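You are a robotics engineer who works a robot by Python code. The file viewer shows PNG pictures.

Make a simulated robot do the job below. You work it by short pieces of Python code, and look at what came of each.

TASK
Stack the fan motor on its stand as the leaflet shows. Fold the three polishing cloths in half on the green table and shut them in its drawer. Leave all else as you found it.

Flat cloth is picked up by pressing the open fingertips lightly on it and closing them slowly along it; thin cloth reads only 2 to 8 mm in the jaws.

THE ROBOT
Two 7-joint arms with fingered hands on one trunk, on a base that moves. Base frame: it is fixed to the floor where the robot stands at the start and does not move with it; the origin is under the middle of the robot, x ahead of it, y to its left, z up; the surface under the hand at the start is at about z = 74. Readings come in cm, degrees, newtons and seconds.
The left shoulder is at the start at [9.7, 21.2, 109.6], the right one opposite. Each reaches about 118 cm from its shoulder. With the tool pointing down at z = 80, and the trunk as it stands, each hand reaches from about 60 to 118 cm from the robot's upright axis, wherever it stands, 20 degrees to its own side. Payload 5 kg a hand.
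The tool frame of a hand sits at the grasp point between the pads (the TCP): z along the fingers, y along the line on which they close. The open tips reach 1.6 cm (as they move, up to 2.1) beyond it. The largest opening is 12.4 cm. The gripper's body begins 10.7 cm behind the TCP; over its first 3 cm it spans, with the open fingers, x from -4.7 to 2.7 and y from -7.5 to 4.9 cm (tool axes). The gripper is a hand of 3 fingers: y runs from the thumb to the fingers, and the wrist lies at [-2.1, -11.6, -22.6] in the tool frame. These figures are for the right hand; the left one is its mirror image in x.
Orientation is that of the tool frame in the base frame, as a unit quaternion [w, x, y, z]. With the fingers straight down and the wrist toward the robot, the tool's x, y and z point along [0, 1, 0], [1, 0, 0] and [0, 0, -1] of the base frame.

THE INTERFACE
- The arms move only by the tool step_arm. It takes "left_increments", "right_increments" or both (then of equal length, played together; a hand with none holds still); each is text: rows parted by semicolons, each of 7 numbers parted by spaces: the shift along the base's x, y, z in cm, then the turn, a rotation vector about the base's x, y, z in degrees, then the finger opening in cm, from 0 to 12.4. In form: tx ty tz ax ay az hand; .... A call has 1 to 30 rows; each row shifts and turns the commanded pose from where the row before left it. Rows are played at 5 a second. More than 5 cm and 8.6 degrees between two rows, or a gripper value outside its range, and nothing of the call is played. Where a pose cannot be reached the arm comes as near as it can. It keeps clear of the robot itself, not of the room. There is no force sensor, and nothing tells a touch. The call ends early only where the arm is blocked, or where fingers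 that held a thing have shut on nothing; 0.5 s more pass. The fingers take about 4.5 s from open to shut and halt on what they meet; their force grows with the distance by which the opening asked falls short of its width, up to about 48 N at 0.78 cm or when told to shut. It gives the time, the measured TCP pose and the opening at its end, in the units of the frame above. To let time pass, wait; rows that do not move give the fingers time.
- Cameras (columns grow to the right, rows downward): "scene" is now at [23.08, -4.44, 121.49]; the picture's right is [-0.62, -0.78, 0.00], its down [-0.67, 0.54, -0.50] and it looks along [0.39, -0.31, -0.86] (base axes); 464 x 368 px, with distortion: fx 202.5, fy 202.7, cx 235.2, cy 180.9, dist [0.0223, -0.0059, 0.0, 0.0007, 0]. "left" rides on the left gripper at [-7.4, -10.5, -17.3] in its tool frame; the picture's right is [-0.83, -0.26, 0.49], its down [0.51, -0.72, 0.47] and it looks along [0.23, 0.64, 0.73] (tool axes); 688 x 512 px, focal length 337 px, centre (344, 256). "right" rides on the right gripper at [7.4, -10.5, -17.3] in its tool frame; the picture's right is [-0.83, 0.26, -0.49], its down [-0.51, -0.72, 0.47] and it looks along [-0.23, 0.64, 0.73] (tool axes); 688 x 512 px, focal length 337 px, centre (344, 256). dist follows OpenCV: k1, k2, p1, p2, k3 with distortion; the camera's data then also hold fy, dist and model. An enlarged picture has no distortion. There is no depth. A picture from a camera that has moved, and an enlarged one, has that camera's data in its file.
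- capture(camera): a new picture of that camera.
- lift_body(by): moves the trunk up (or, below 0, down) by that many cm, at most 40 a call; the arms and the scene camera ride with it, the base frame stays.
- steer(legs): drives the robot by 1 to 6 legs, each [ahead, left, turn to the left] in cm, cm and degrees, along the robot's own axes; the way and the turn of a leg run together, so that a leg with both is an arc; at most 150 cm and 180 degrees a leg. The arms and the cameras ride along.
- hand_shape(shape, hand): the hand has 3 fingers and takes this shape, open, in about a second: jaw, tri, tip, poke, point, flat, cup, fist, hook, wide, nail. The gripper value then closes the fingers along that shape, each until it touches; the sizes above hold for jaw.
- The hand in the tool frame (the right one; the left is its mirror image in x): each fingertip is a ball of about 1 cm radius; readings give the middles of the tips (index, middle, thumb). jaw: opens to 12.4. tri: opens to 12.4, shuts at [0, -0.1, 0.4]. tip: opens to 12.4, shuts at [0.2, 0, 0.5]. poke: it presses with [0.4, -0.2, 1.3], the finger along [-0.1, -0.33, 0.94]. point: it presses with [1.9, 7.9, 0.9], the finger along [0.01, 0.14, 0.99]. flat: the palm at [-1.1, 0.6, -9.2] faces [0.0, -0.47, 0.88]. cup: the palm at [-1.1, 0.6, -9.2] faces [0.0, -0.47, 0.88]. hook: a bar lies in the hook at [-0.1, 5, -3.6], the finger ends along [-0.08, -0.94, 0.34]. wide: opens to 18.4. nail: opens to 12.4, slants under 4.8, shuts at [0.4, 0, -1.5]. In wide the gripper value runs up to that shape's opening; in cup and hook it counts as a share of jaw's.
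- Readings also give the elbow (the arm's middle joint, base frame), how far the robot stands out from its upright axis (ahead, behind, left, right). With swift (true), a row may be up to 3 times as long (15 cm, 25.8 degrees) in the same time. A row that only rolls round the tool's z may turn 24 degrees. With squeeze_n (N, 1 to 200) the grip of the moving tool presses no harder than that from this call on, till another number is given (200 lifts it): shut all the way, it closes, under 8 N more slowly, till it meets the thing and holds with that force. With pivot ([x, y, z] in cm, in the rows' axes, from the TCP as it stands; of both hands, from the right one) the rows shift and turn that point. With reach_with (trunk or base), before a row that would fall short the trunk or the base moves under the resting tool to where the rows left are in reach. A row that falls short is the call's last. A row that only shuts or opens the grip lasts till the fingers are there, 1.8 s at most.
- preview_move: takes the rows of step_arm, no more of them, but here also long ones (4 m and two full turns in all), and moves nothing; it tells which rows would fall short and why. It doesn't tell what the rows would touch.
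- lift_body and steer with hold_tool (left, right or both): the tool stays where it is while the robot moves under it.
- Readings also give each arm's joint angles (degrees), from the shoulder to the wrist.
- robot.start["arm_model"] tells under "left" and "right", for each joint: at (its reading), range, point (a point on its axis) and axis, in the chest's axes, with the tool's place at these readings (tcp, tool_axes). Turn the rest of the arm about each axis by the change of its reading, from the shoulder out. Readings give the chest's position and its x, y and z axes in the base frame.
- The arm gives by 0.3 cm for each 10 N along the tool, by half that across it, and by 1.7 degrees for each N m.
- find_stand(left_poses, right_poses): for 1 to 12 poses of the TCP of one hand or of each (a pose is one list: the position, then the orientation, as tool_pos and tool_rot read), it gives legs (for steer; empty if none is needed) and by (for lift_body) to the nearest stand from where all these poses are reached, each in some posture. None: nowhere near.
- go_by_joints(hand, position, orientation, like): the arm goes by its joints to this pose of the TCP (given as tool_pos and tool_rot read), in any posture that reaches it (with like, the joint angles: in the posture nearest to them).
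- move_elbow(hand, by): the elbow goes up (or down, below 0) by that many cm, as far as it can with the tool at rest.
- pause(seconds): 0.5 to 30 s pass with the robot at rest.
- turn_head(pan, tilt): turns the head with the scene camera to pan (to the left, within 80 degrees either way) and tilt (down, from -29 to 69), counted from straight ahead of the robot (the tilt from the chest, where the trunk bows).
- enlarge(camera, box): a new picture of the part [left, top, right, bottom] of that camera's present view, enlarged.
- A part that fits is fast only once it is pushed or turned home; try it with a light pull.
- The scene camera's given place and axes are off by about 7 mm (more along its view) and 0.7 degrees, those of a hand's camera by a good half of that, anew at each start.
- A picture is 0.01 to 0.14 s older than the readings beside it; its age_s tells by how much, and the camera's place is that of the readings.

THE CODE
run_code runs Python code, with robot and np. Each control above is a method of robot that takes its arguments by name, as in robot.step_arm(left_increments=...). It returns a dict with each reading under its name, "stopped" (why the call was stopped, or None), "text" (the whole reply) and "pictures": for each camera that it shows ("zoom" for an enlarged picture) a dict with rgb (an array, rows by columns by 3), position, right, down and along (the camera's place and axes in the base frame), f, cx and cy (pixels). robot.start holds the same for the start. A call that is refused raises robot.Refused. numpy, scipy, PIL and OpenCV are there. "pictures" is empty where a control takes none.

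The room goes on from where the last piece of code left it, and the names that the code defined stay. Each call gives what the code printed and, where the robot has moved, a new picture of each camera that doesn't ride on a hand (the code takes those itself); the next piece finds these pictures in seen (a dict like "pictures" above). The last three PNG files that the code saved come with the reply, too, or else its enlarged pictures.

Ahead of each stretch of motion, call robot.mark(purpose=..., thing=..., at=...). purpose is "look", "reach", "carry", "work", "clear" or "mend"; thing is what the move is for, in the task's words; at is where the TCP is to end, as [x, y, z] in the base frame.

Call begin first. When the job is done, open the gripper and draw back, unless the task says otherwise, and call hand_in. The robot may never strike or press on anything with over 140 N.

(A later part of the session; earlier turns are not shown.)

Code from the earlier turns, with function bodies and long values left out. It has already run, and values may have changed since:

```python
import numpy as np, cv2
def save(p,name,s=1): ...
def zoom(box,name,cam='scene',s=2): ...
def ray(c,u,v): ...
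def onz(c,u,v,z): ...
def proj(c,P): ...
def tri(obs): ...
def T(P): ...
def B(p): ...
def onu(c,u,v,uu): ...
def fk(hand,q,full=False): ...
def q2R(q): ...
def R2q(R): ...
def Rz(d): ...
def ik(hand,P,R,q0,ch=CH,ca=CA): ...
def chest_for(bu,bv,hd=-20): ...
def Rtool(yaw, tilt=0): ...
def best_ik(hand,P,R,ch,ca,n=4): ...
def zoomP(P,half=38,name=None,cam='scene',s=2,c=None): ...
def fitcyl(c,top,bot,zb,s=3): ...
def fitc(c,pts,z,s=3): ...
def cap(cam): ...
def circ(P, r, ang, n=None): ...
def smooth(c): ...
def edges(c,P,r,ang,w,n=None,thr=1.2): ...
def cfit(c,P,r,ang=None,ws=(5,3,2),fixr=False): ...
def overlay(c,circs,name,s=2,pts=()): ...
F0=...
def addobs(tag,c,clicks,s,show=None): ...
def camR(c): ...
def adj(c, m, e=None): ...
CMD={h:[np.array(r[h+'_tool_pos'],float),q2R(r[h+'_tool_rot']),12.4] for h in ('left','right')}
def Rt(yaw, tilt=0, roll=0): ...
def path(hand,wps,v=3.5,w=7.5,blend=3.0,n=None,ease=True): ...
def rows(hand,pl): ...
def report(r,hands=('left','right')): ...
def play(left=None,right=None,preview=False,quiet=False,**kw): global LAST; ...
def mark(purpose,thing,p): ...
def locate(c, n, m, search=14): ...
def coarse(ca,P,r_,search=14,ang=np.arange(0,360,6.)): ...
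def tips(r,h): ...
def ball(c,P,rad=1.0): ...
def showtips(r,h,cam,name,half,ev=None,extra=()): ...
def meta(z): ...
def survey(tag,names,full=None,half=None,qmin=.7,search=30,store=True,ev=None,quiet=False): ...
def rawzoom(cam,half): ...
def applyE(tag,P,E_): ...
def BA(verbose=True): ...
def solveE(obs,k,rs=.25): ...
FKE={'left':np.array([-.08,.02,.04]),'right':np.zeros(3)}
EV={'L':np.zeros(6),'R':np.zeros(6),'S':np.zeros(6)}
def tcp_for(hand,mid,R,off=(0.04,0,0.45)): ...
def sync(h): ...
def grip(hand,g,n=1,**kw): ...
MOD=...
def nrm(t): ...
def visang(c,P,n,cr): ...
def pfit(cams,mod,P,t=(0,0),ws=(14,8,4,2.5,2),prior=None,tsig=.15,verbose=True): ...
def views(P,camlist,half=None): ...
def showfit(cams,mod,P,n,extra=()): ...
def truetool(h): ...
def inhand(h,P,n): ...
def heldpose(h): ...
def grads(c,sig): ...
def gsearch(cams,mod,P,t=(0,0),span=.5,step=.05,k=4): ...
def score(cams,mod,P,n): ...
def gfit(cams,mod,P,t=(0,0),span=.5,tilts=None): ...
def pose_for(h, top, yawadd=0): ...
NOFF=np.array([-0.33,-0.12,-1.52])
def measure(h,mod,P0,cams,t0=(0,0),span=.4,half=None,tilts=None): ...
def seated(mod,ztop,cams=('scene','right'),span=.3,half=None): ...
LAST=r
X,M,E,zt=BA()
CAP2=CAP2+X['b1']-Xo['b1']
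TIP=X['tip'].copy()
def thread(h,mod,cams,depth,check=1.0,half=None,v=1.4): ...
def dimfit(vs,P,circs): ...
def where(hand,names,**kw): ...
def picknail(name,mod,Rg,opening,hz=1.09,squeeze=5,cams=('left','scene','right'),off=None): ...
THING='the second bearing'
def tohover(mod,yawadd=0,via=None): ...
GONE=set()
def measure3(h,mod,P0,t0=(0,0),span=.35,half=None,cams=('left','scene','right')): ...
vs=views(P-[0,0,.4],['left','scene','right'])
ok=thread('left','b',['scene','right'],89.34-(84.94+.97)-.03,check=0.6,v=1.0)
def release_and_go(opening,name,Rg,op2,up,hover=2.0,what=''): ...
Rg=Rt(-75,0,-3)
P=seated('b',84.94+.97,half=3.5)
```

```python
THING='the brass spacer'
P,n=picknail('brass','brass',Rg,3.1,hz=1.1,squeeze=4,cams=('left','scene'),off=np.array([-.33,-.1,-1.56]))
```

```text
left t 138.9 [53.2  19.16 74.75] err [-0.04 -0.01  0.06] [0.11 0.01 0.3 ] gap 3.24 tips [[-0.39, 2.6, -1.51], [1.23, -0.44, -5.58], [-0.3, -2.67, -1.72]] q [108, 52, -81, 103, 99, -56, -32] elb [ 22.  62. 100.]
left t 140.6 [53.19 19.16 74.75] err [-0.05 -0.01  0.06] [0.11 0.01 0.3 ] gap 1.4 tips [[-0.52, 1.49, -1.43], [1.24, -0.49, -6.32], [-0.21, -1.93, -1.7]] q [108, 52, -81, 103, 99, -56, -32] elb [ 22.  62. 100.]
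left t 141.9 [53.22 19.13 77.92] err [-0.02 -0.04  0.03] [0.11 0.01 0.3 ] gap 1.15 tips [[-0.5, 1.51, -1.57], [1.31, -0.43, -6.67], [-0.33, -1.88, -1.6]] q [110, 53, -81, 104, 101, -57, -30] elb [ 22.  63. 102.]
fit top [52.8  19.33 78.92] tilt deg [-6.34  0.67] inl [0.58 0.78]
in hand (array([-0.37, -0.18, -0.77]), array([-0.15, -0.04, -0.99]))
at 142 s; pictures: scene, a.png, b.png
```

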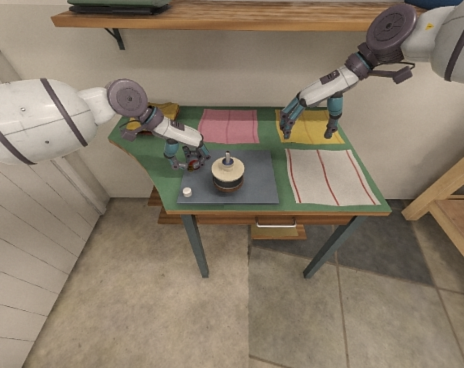

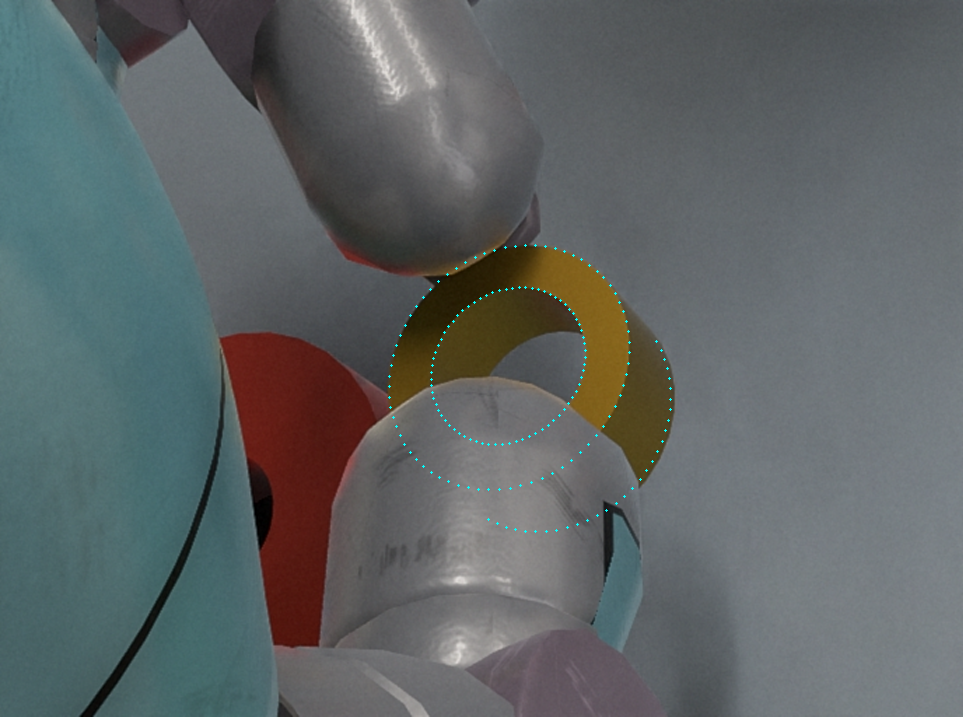

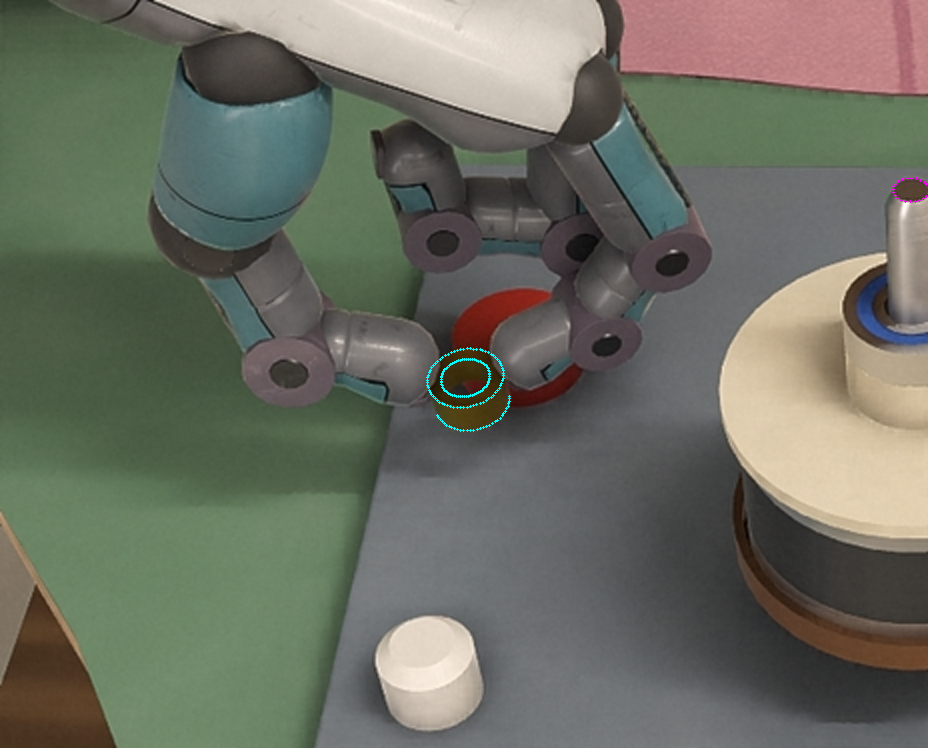

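```python
GONE.add('brass')
def tohover(mod,yawadd=0):
    H=MOD[mod]['h']
    sync('left')
    p_,R_=pose_for('left',TIP+[0,0,H+.6],yawadd=yawadd)
    p_=p_-(np.array([.10,.09,.11])-FKE['left'])
    p0=T(CMD['left'][0]); d=p0[:2]-p_[:2]; d=d/np.linalg.norm(d)
    mark('carry',THING,p_)
    r=play(path('left',[([*(p0[:2]),p_[2]-3],None,0),([*(p_[:2]+6*d),p_[2]+1.3],R_,0),([*(p_[:2]+1.2*d),p_[2]+1.0],R_,0),(p_,R_,0)],v=2.6,blend=1.5))
    EV['L'][:3]=B([.10,.09,.11]);EV['L'][3:]=0;FKE['left']=np.array([.10,.09,.11])
    P0,n0=heldpose('left'); print(T(P0),T(n0))
    P,n=measure('left',mod,P0,['scene','right'],T(n0)[:2],span=.3);print('bottom',T(P-H*n))
    overlay(views(P,['left'])[0],[(P+c[0]*n,c[1],n) for c in MOD[mod]['c']]+[(B(TIP),.39)],'c.png',s=1.4)
    return P,n
P,n=tohover('brass',yawadd=22)
```

```text
left t 144.6 [48.42  7.25 90.  ] err [ 0.   -0.02  0.02] [-0.3  -0.01 -0.13] gap 1.15 tips [[-0.49, 1.55, -1.48], [1.24, -0.39, -6.48], [-0.33, -1.88, -1.6]] q [122, 46, -82, 115, 88, -60, 19] elb [ 27.  59. 108.]
[48.24  7.31 90.93] [0.   0.01 1.  ]
fit top [48.13  7.23 91.02] tilt deg [ 2.68 -1.33] inl [0.75 0.54]
in hand (array([-0.51, -0.18, -0.84]), array([-0.13,  0.01, -0.99]))
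bottom [48.09  7.25 90.06]
at 145 s; pictures: scene, a.png, b.png, c.png
```

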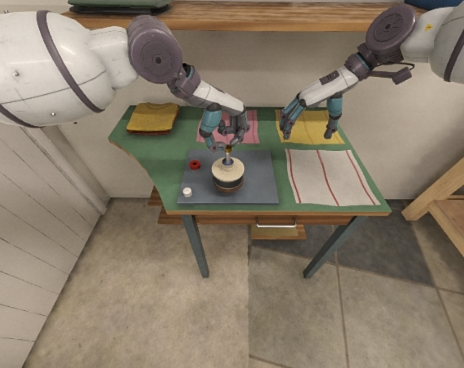

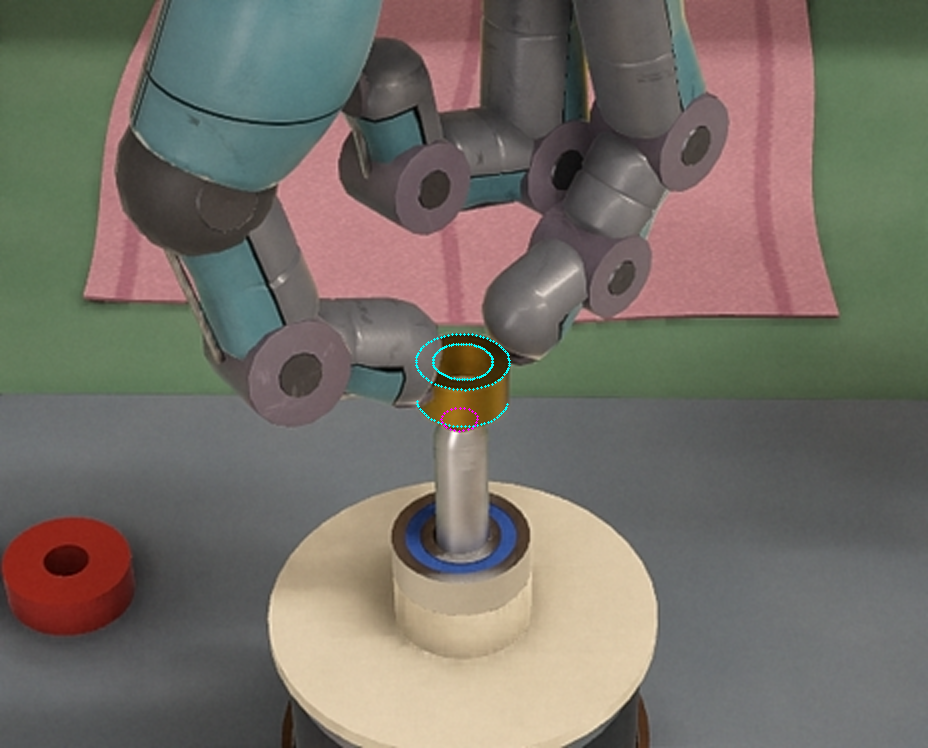

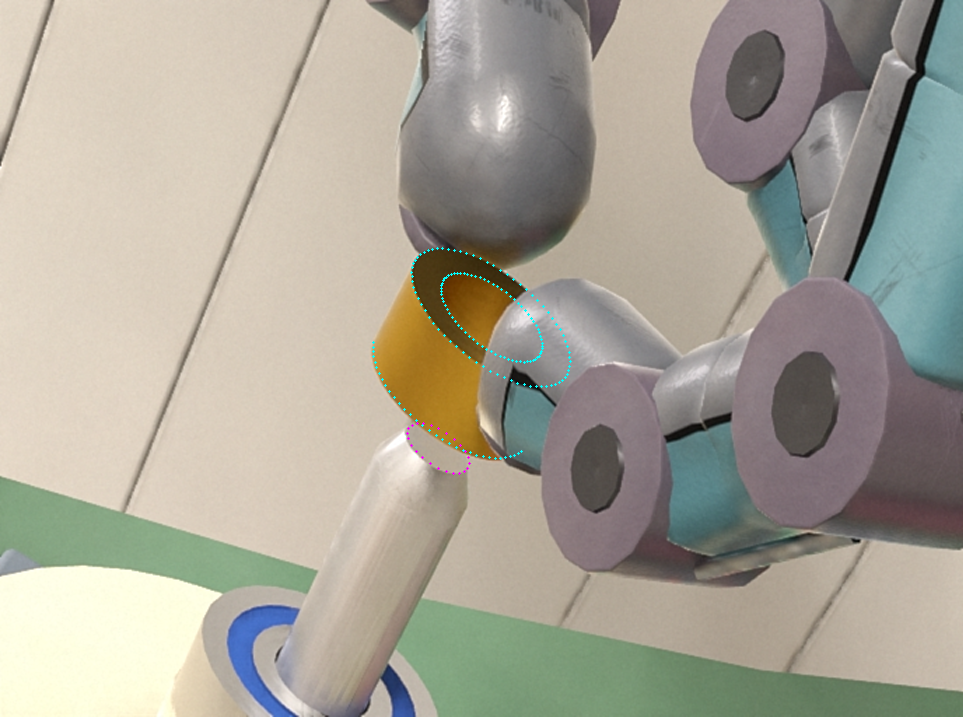

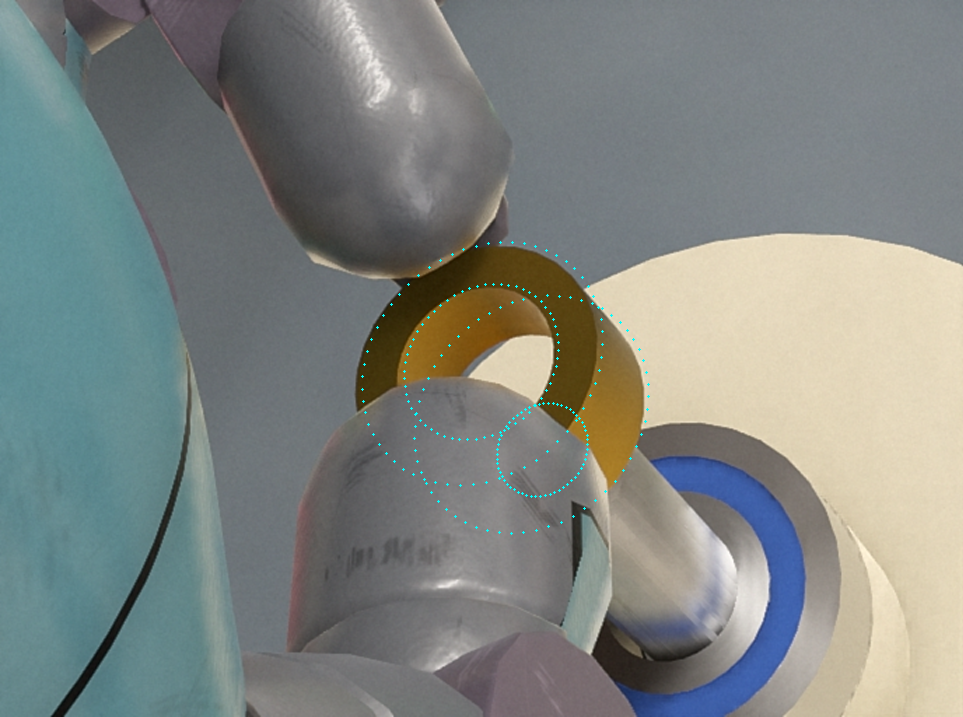

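```python
ok=thread('left','brass',['scene','right'],0.5,check=0.5,v=.8); print(ok)
```

```text
left t 145.8 [48.52  7.35 87.79] err [-0.03 -0.   -0.03] [-0.11  0.2  -0.23] gap 1.15 tips [[-0.49, 1.55, -1.48], [1.24, -0.39, -6.48], [-0.33, -1.88, -1.6]] q [120, 48, -83, 117, 84, -56, 19] elb [ 26.  59. 107.]
[48.2   7.35 88.8 ] [ 0. -0.  1.]
fit top [48.21  7.36 88.8 ] tilt deg [2.16 2.26] inl [0.69 0.56]
in hand (array([-0.5 , -0.18, -0.84]), array([-0.08, -0.  , -1.  ]))
True
at 146 s; pictures: scene, a.png, b.png
```

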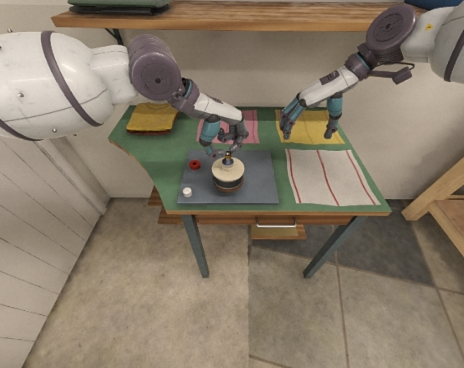

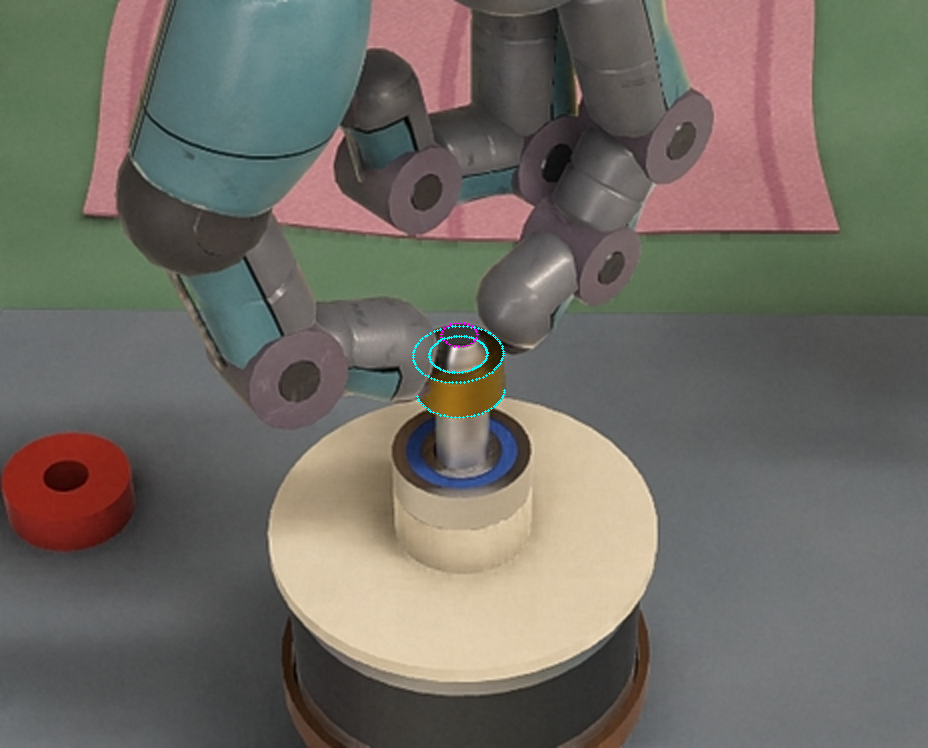

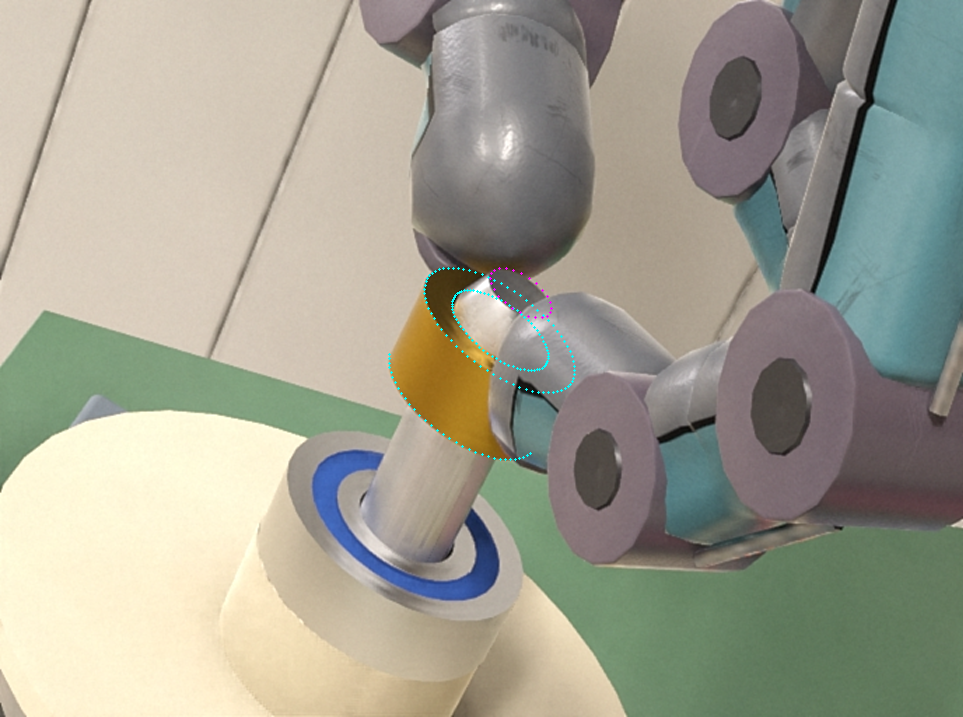

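```python
r=play([(CMD['left'][0]-[0,0,.7],CMD['left'][1],0)],quiet=True)
Rg=Rt(-60,0,-3)
release_and_go(3.0,'red',Rg,4.6,4.2,hover=2.2,what='the red collar')
P=seated('brass',85.93+.97,half=3.5)
where('left',['red','creams','cap2','tip'],quiet=False)
showtips(LAST,'left','left','c.png',110,EV['L'])
```

```text
left t 147.8 [48.52  7.37 87.15] err [-0.04  0.02  0.03] [-0.06  0.1  -0.23] gap 3.02 tips [[-0.39, 2.55, -1.46], [1.33, -0.35, -5.77], [-0.32, -2.55, -1.56]] q [120, 48, -83, 117, 84, -56, 19] elb [ 26.  59. 106.]
left t 150.4 [57.37 18.84 76.88] err [ 0.05 -0.04 -0.12] [-0.06  0.22  0.21] gap 4.57 tips [[-0.33, 3.35, -1.36], [1.33, -0.35, -5.77], [-0.34, -3.41, -1.54]] q [112, 51, -84, 102, 92, -52, -14] elb [ 23.  62. 102.]
fit top [48.19  7.28 86.91] tilt deg [-0.05 -0.06] inl [0.68 0.62]
expected top 86.9
Lx red [ 0.08 -0.01  0.  ] 1.791 0.8
Lx creams [0.14 0.05 0.  ] 4.582 0.84
Lx cap2 [ 0.15 -0.04  0.  ] 0.795 0.77
Lx tip [-0.11 -0.24  0.  ] 0.4 0.0
left seen ['red', 'creams', 'cap2'] rms 0.36 true-reckoned [-0.04  0.13  0.2 ] rot [ 0.09 -0.02 -0.12]
at 150 s; pictures: scene, a.png, b.png, c.png
```

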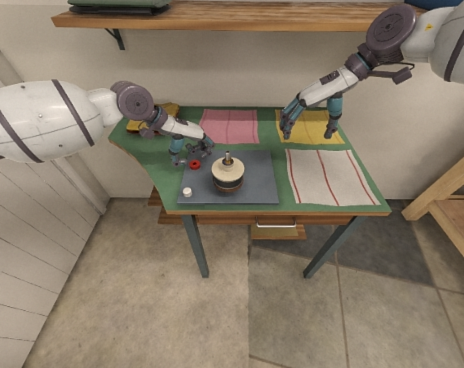

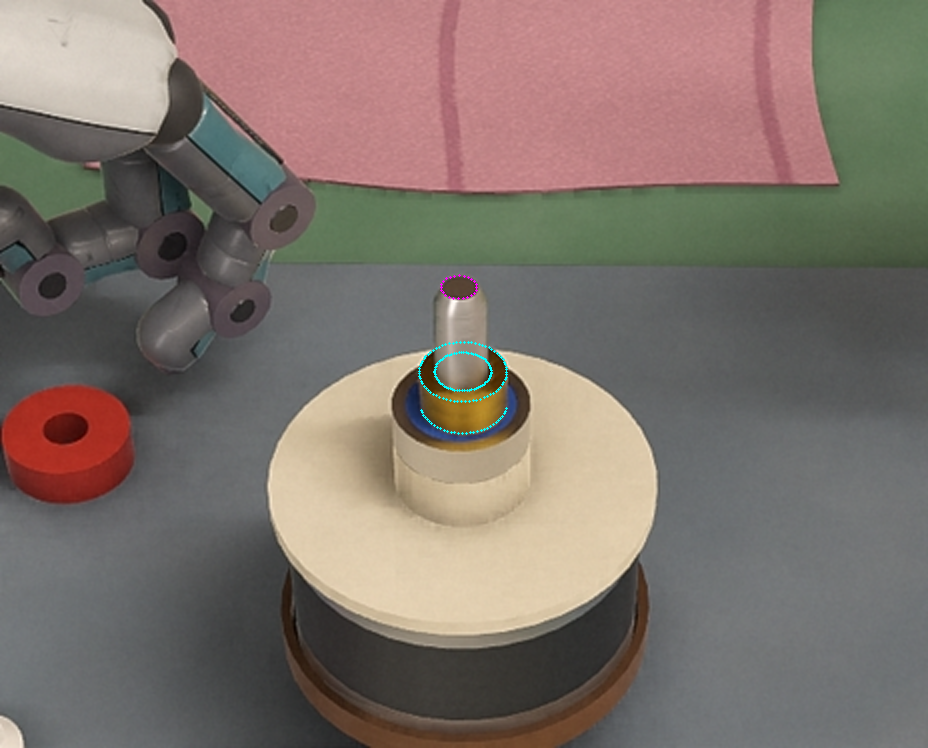

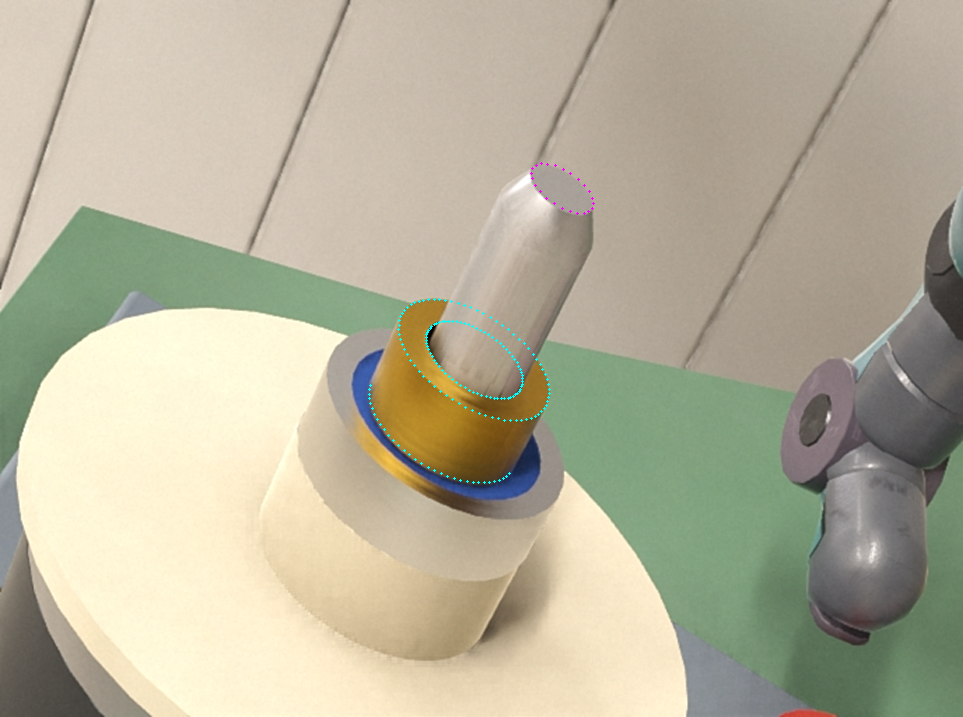

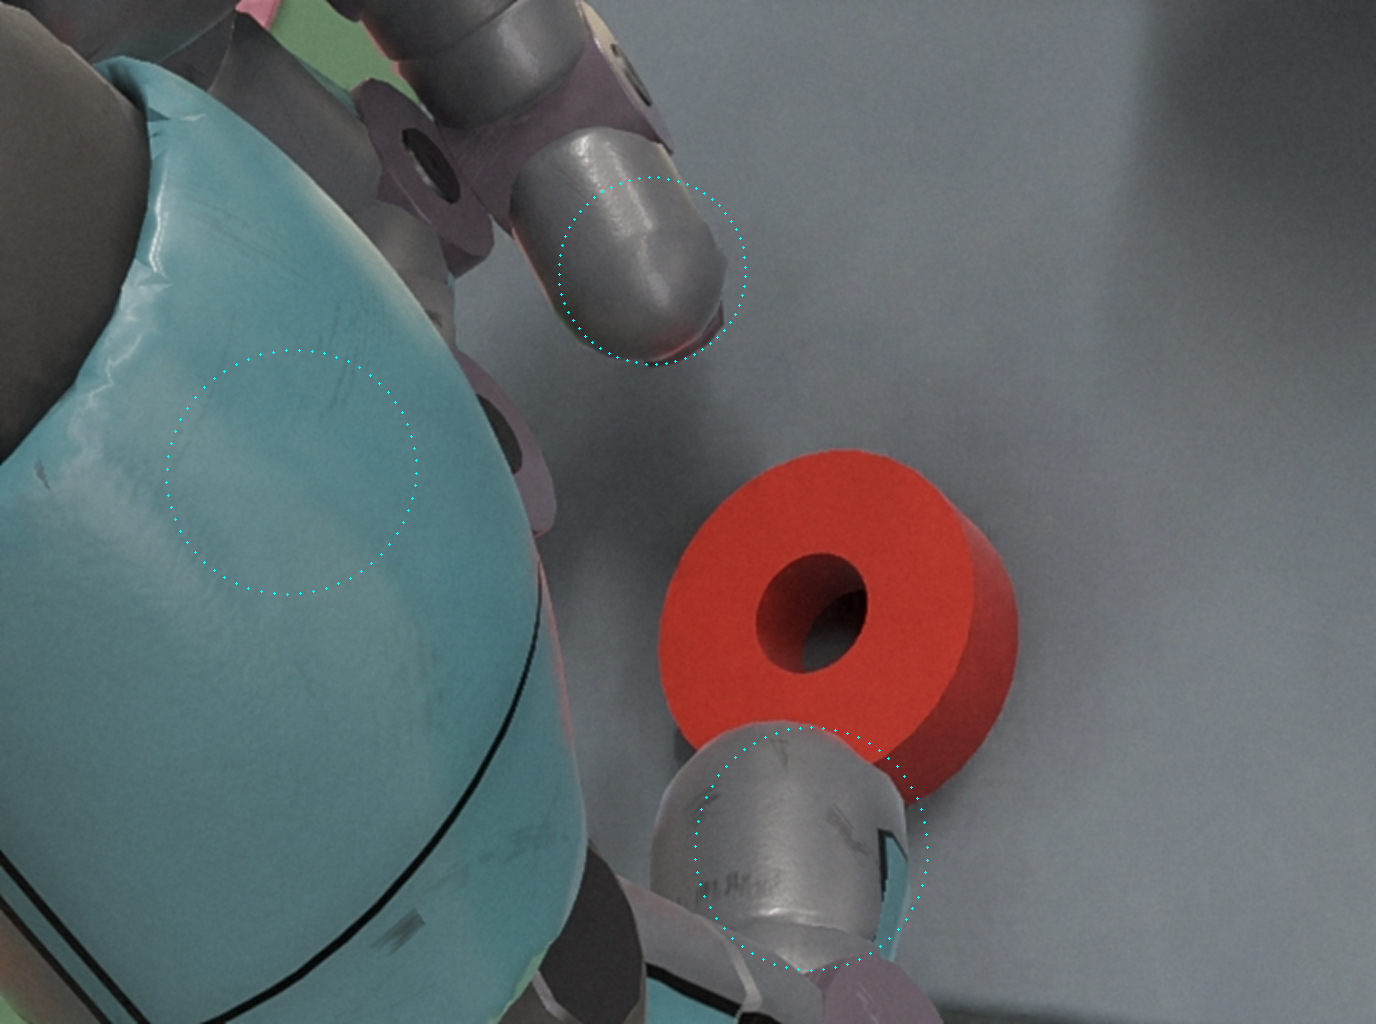

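```python
THING='the red collar'
P,n=picknail('red','red',Rg,4.6,hz=1.1,squeeze=5,cams=('left','scene'))
if abs(T(P)[2]-(X['red'][2]+3.1))<.6:
    GONE.add('red'); P,n=tohover('red',yawadd=8)
```

```text
left t 151.6 [57.38 18.91 74.75] err [0.02 0.09 0.  ] [ 0.07 -0.36 -0.24] gap 4.57 tips [[-0.33, 3.35, -1.36], [1.33, -0.35, -5.77], [-0.34, -3.41, -1.54]] q [110, 51, -84, 101, 91, -50, -15] elb [ 23.  62. 101.]
left t 152.9 [57.38 18.91 74.77] err [0.02 0.09 0.02] [-0.04 -0.41 -0.24] gap 3.17 tips [[-0.35, 2.43, -1.52], [1.32, -0.46, -6.09], [-0.29, -2.73, -1.73]] q [110, 51, -84, 101, 91, -50, -15] elb [ 23.  62. 101.]
left t 154.4 [57.36 18.89 78.05] err [-0.    0.07  0.1 ] [ 0.07 -0.36 -0.24] gap 3.06 tips [[-0.35, 2.43, -1.52], [1.35, -0.4, -6.87], [-0.29, -2.73, -1.73]] q [113, 52, -84, 102, 92, -52, -14] elb [ 23.  62. 103.]
fit top [57.   18.93 79.84] tilt deg [-0.61  1.32] inl [0.63 0.85]
in hand (array([-0.4 , -0.08, -1.57]), array([-0.04, -0.02, -1.  ]))
left t 157.1 [48.38  7.35 89.41] err [-0.03 -0.06 -0.  ] [-0.24  0.18 -0.07] gap 3.06 tips [[-0.35, 2.43, -1.52], [1.35, -0.4, -6.87], [-0.29, -2.73, -1.73]] q [123, 46, -83, 119, 80, -61, 23] elb [ 27.  59. 108.]
[48.21  7.28 91.11] [0.   0.01 1.  ]
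fit top [48.14  7.25 91.2 ] tilt deg [ 0.64 -0.05] inl [0.87 0.79]
in hand (array([-0.47, -0.09, -1.66]), array([-0.04, -0.01, -1.  ]))
bottom [48.13  7.25 90.03]
at 157 s; pictures: scene, a.png, b.png, c.png
```

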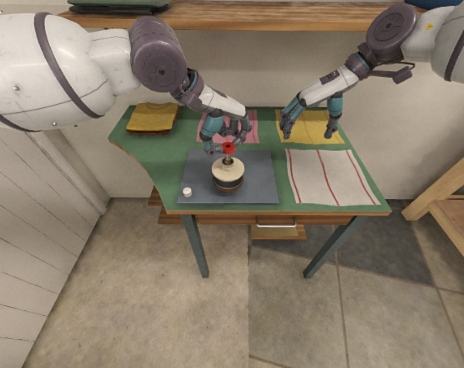

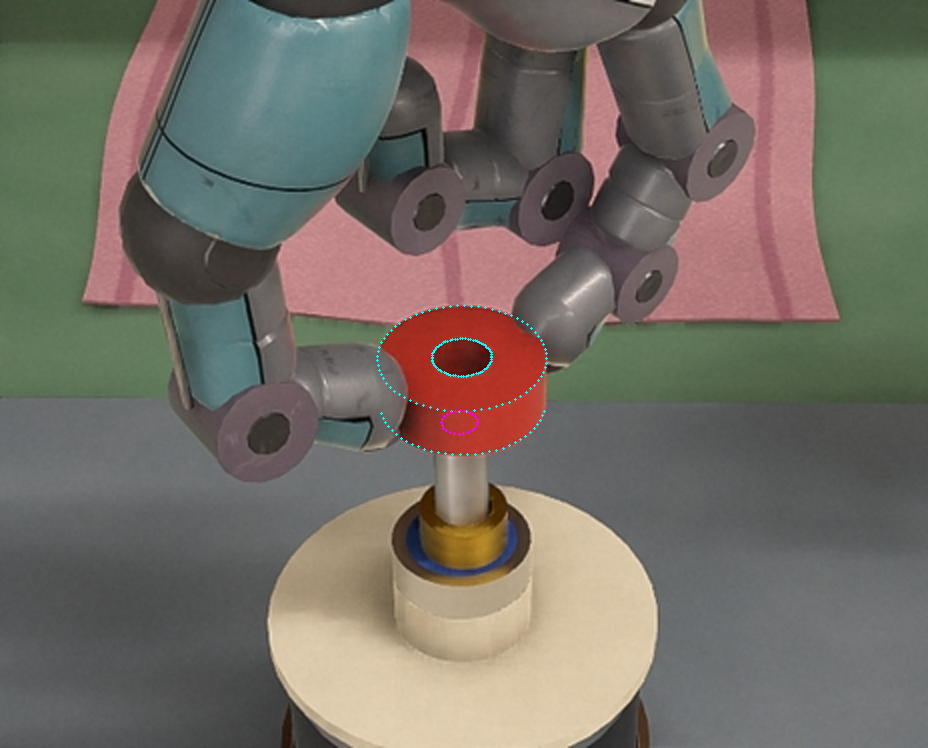

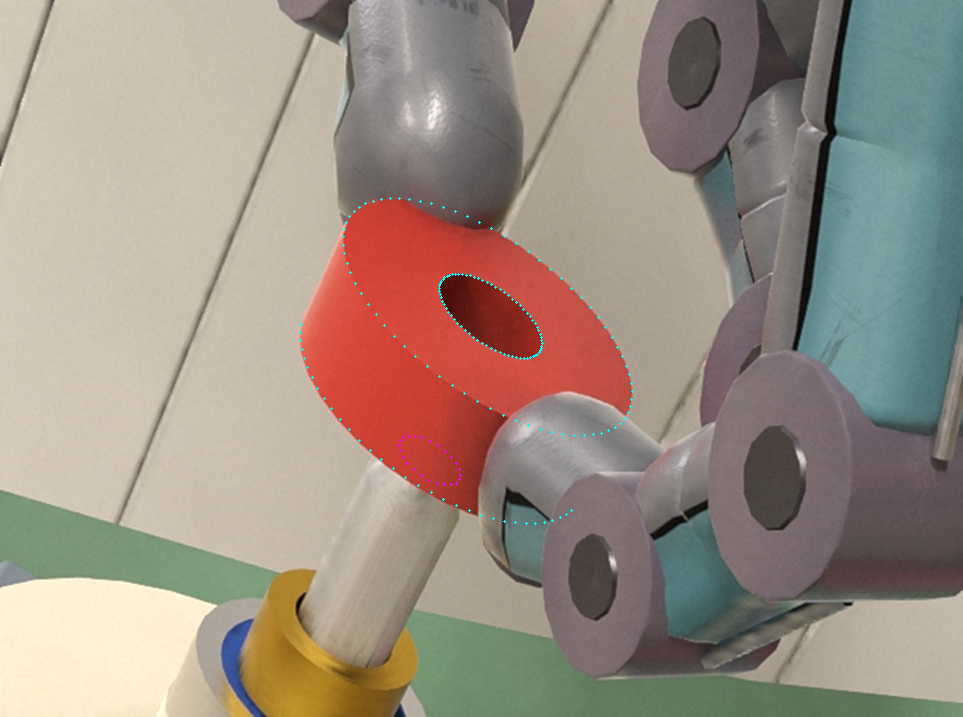

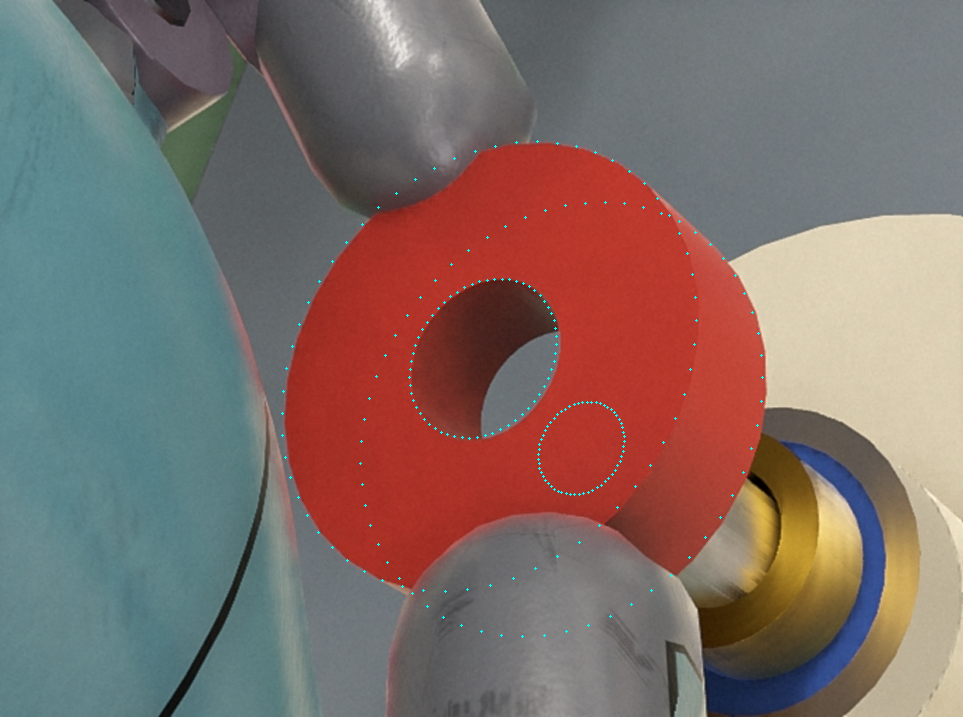

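```python
ok=thread('left','red',['scene','right'],1.27,check=1.27,v=.8); print(ok)
```

```text
left t 158.6 [48.53  7.5  86.33] err [0.01 0.01 0.04] [-0.32  0.35 -0.06] gap 3.06 tips [[-0.35, 2.43, -1.52], [1.35, -0.4, -6.87], [-0.29, -2.73, -1.73]] q [121, 47, -85, 119, 77, -58, 23] elb [ 27.  59. 107.]
[48.28  7.4  88.12] [0. 0. 1.]
fit top [48.25  7.37 88.11] tilt deg [ 0.02 -0.15] inl [0.67 0.63]
in hand (array([-0.51, -0.08, -1.65]), array([-0.05, -0.01, -1.  ]))
True
at 159 s; pictures: scene, a.png, b.png
```

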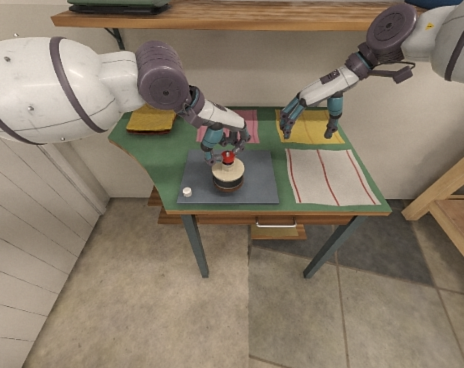

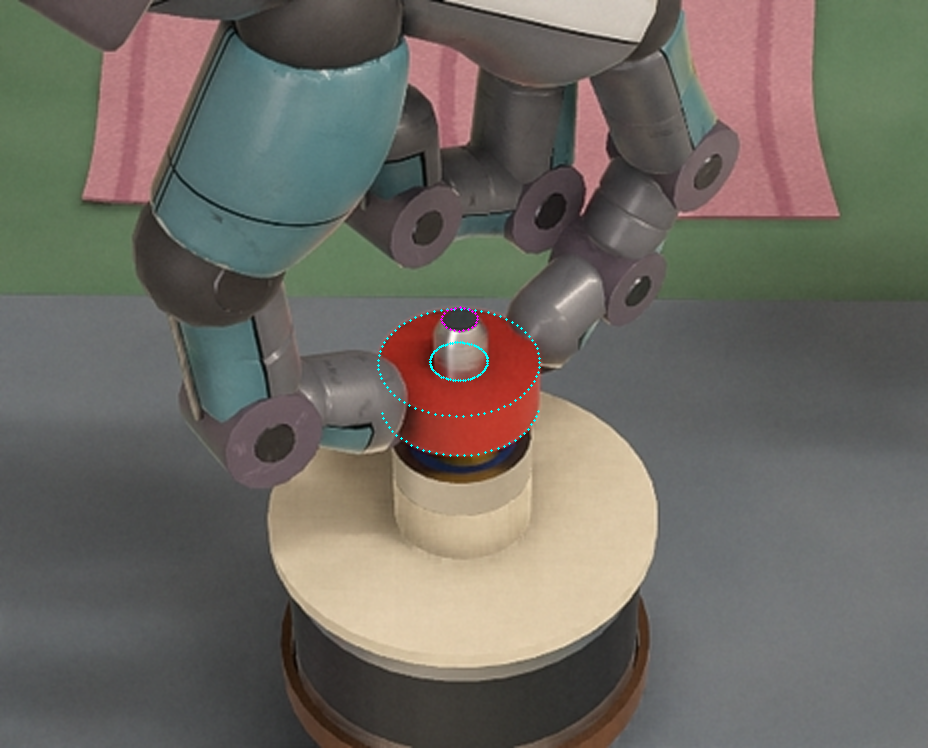

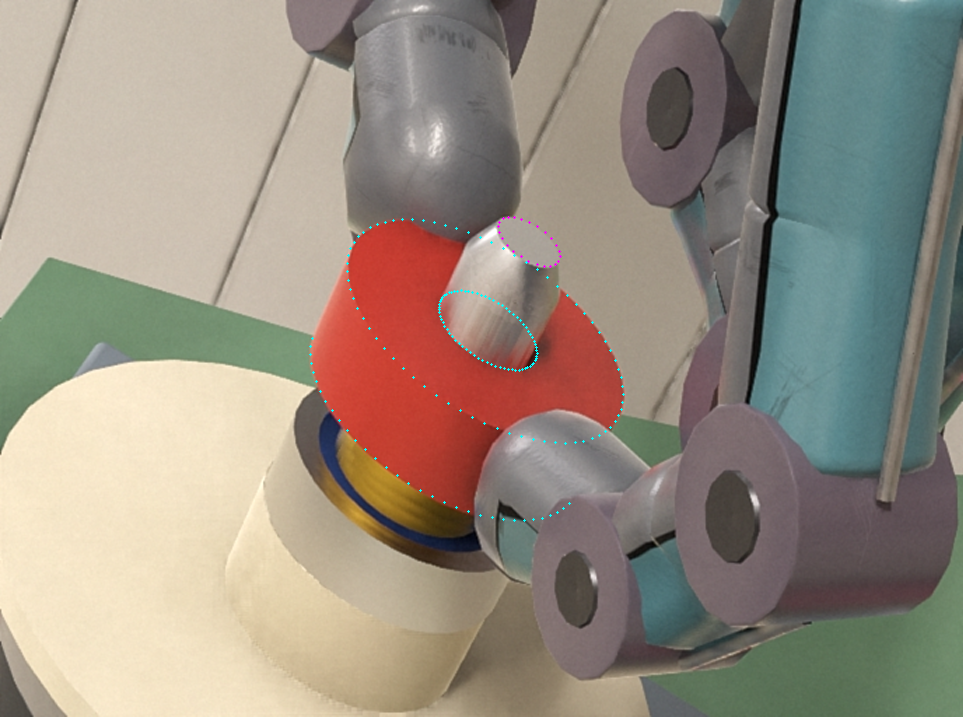

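```python
report(LAST)
print(CMD['left'][2],THING,GONE,CAP2)
c=cap('scene'); zoomP(B([48,12,82]),60,'a.png',s=2,c=c)
print(cap('left')['position'], np.array(LAST['left_tool_pos'])+q2R(LAST['left_tool_rot'])@np.array([-7.4,-10.5,-17.3]))
```

```text
left t 158.6 [48.53  7.5  86.33] err [0.01 0.01 0.04] [-0.32  0.35 -0.06] gap 3.06 tips [[-0.35, 2.43, -1.52], [1.35, -0.4, -6.87], [-0.29, -2.73, -1.73]] q [121, 47, -85, 119, 77, -58, 23] elb [ 27.  59. 107.]
right t 158.6 [ 56.98 -15.07  89.55] err [-0.02 -0.07  0.05] [-0.14  0.21  0.4 ] gap 9.68 tips [[1.18, 5.63, 0.47], [-1.14, 5.7, 0.47], [0.0, -5.85, 0.39]] q [-32, 128, 63, 96, -46, 56, 122] elb [ 22. -52. 120.]
0 the red collar {'brass', 'red'} [45.09 19.52 77.36]
[ 38.79  -1.98 104.17] [ 38.74  -1.81 104.1 ]
at 159 s; pictures: a.png
```

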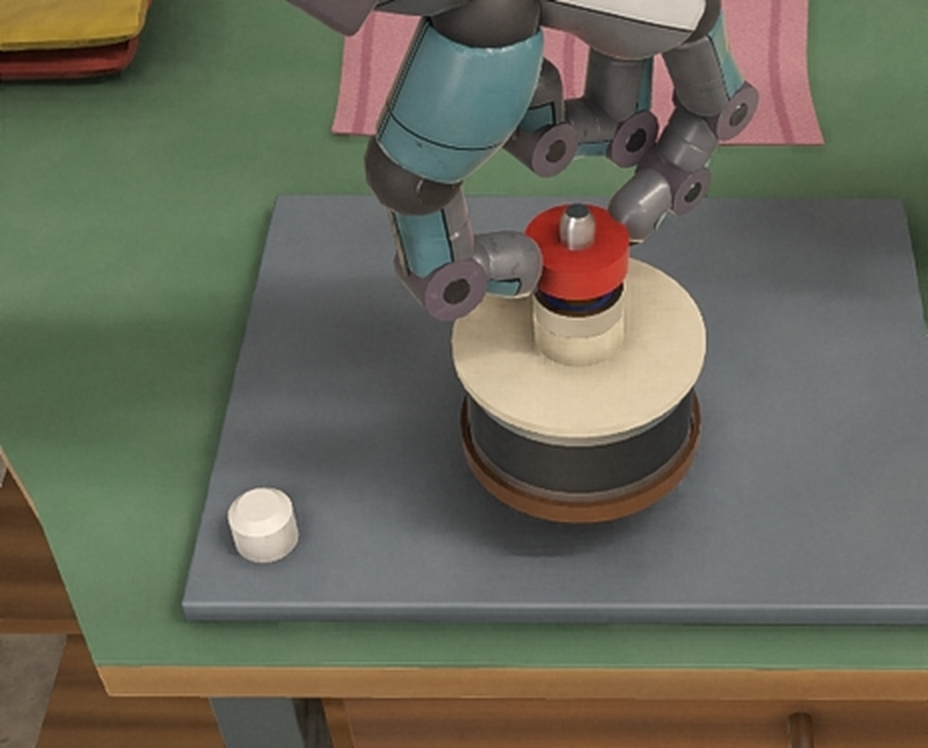

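```python
X['cap2']=CAP2+[.05,-.05,0]; F0['cap2']=(*X['cap2'],.795)
Rg=Rt(-45,0,0)
release_and_go(4.6,'cap2',Rg,3.5,4.6,hover=3.0,what='the white cap')
P=seated('red',86.91+1.17,half=3.5); REDTOP=T(P)
where('left',['cap2','creams','tip'],quiet=False)
showtips(LAST,'left','left','c.png',110,EV['L'])
```

```text
left t 160.0 [48.51  7.46 86.27] err [-0.   -0.03 -0.02] [-0.22  0.41 -0.06] gap 4.61 tips [[-0.33, 3.28, -1.39], [1.26, -0.5, -5.77], [-0.27, -3.43, -1.65]] q [121, 47, -85, 119, 77, -58, 23] elb [ 27.  59. 107.]
left t 162.4 [45.47 19.54 77.75] err [ 0.01  0.   -0.06] [ 0.18 -0.29  0.18] gap 3.6 tips [[-0.36, 2.83, -1.42], [1.31, -0.29, -5.56], [-0.31, -2.9, -1.59]] q [112, 62, -88, 126, 65, -52, 24] elb [ 16.  67. 104.]
fit top [48.25  7.35 88.11] tilt deg [-0.05 -0.19] inl [0.78 0.65]
expected top 88.08
Lx cap2 [0.02 0.06 0.  ] 0.796 0.74
Lx creams [0.06 0.08 0.  ] 4.587 0.83
Lx tip [-0.    0.13  0.  ] 0.392 0.99
left seen ['cap2', 'creams', 'tip'] rms 0.26 true-reckoned [0.06 0.03 0.14] rot [ 0.03  0.02 -0.12]
at 162 s; pictures: scene, a.png, b.png, c.png
```

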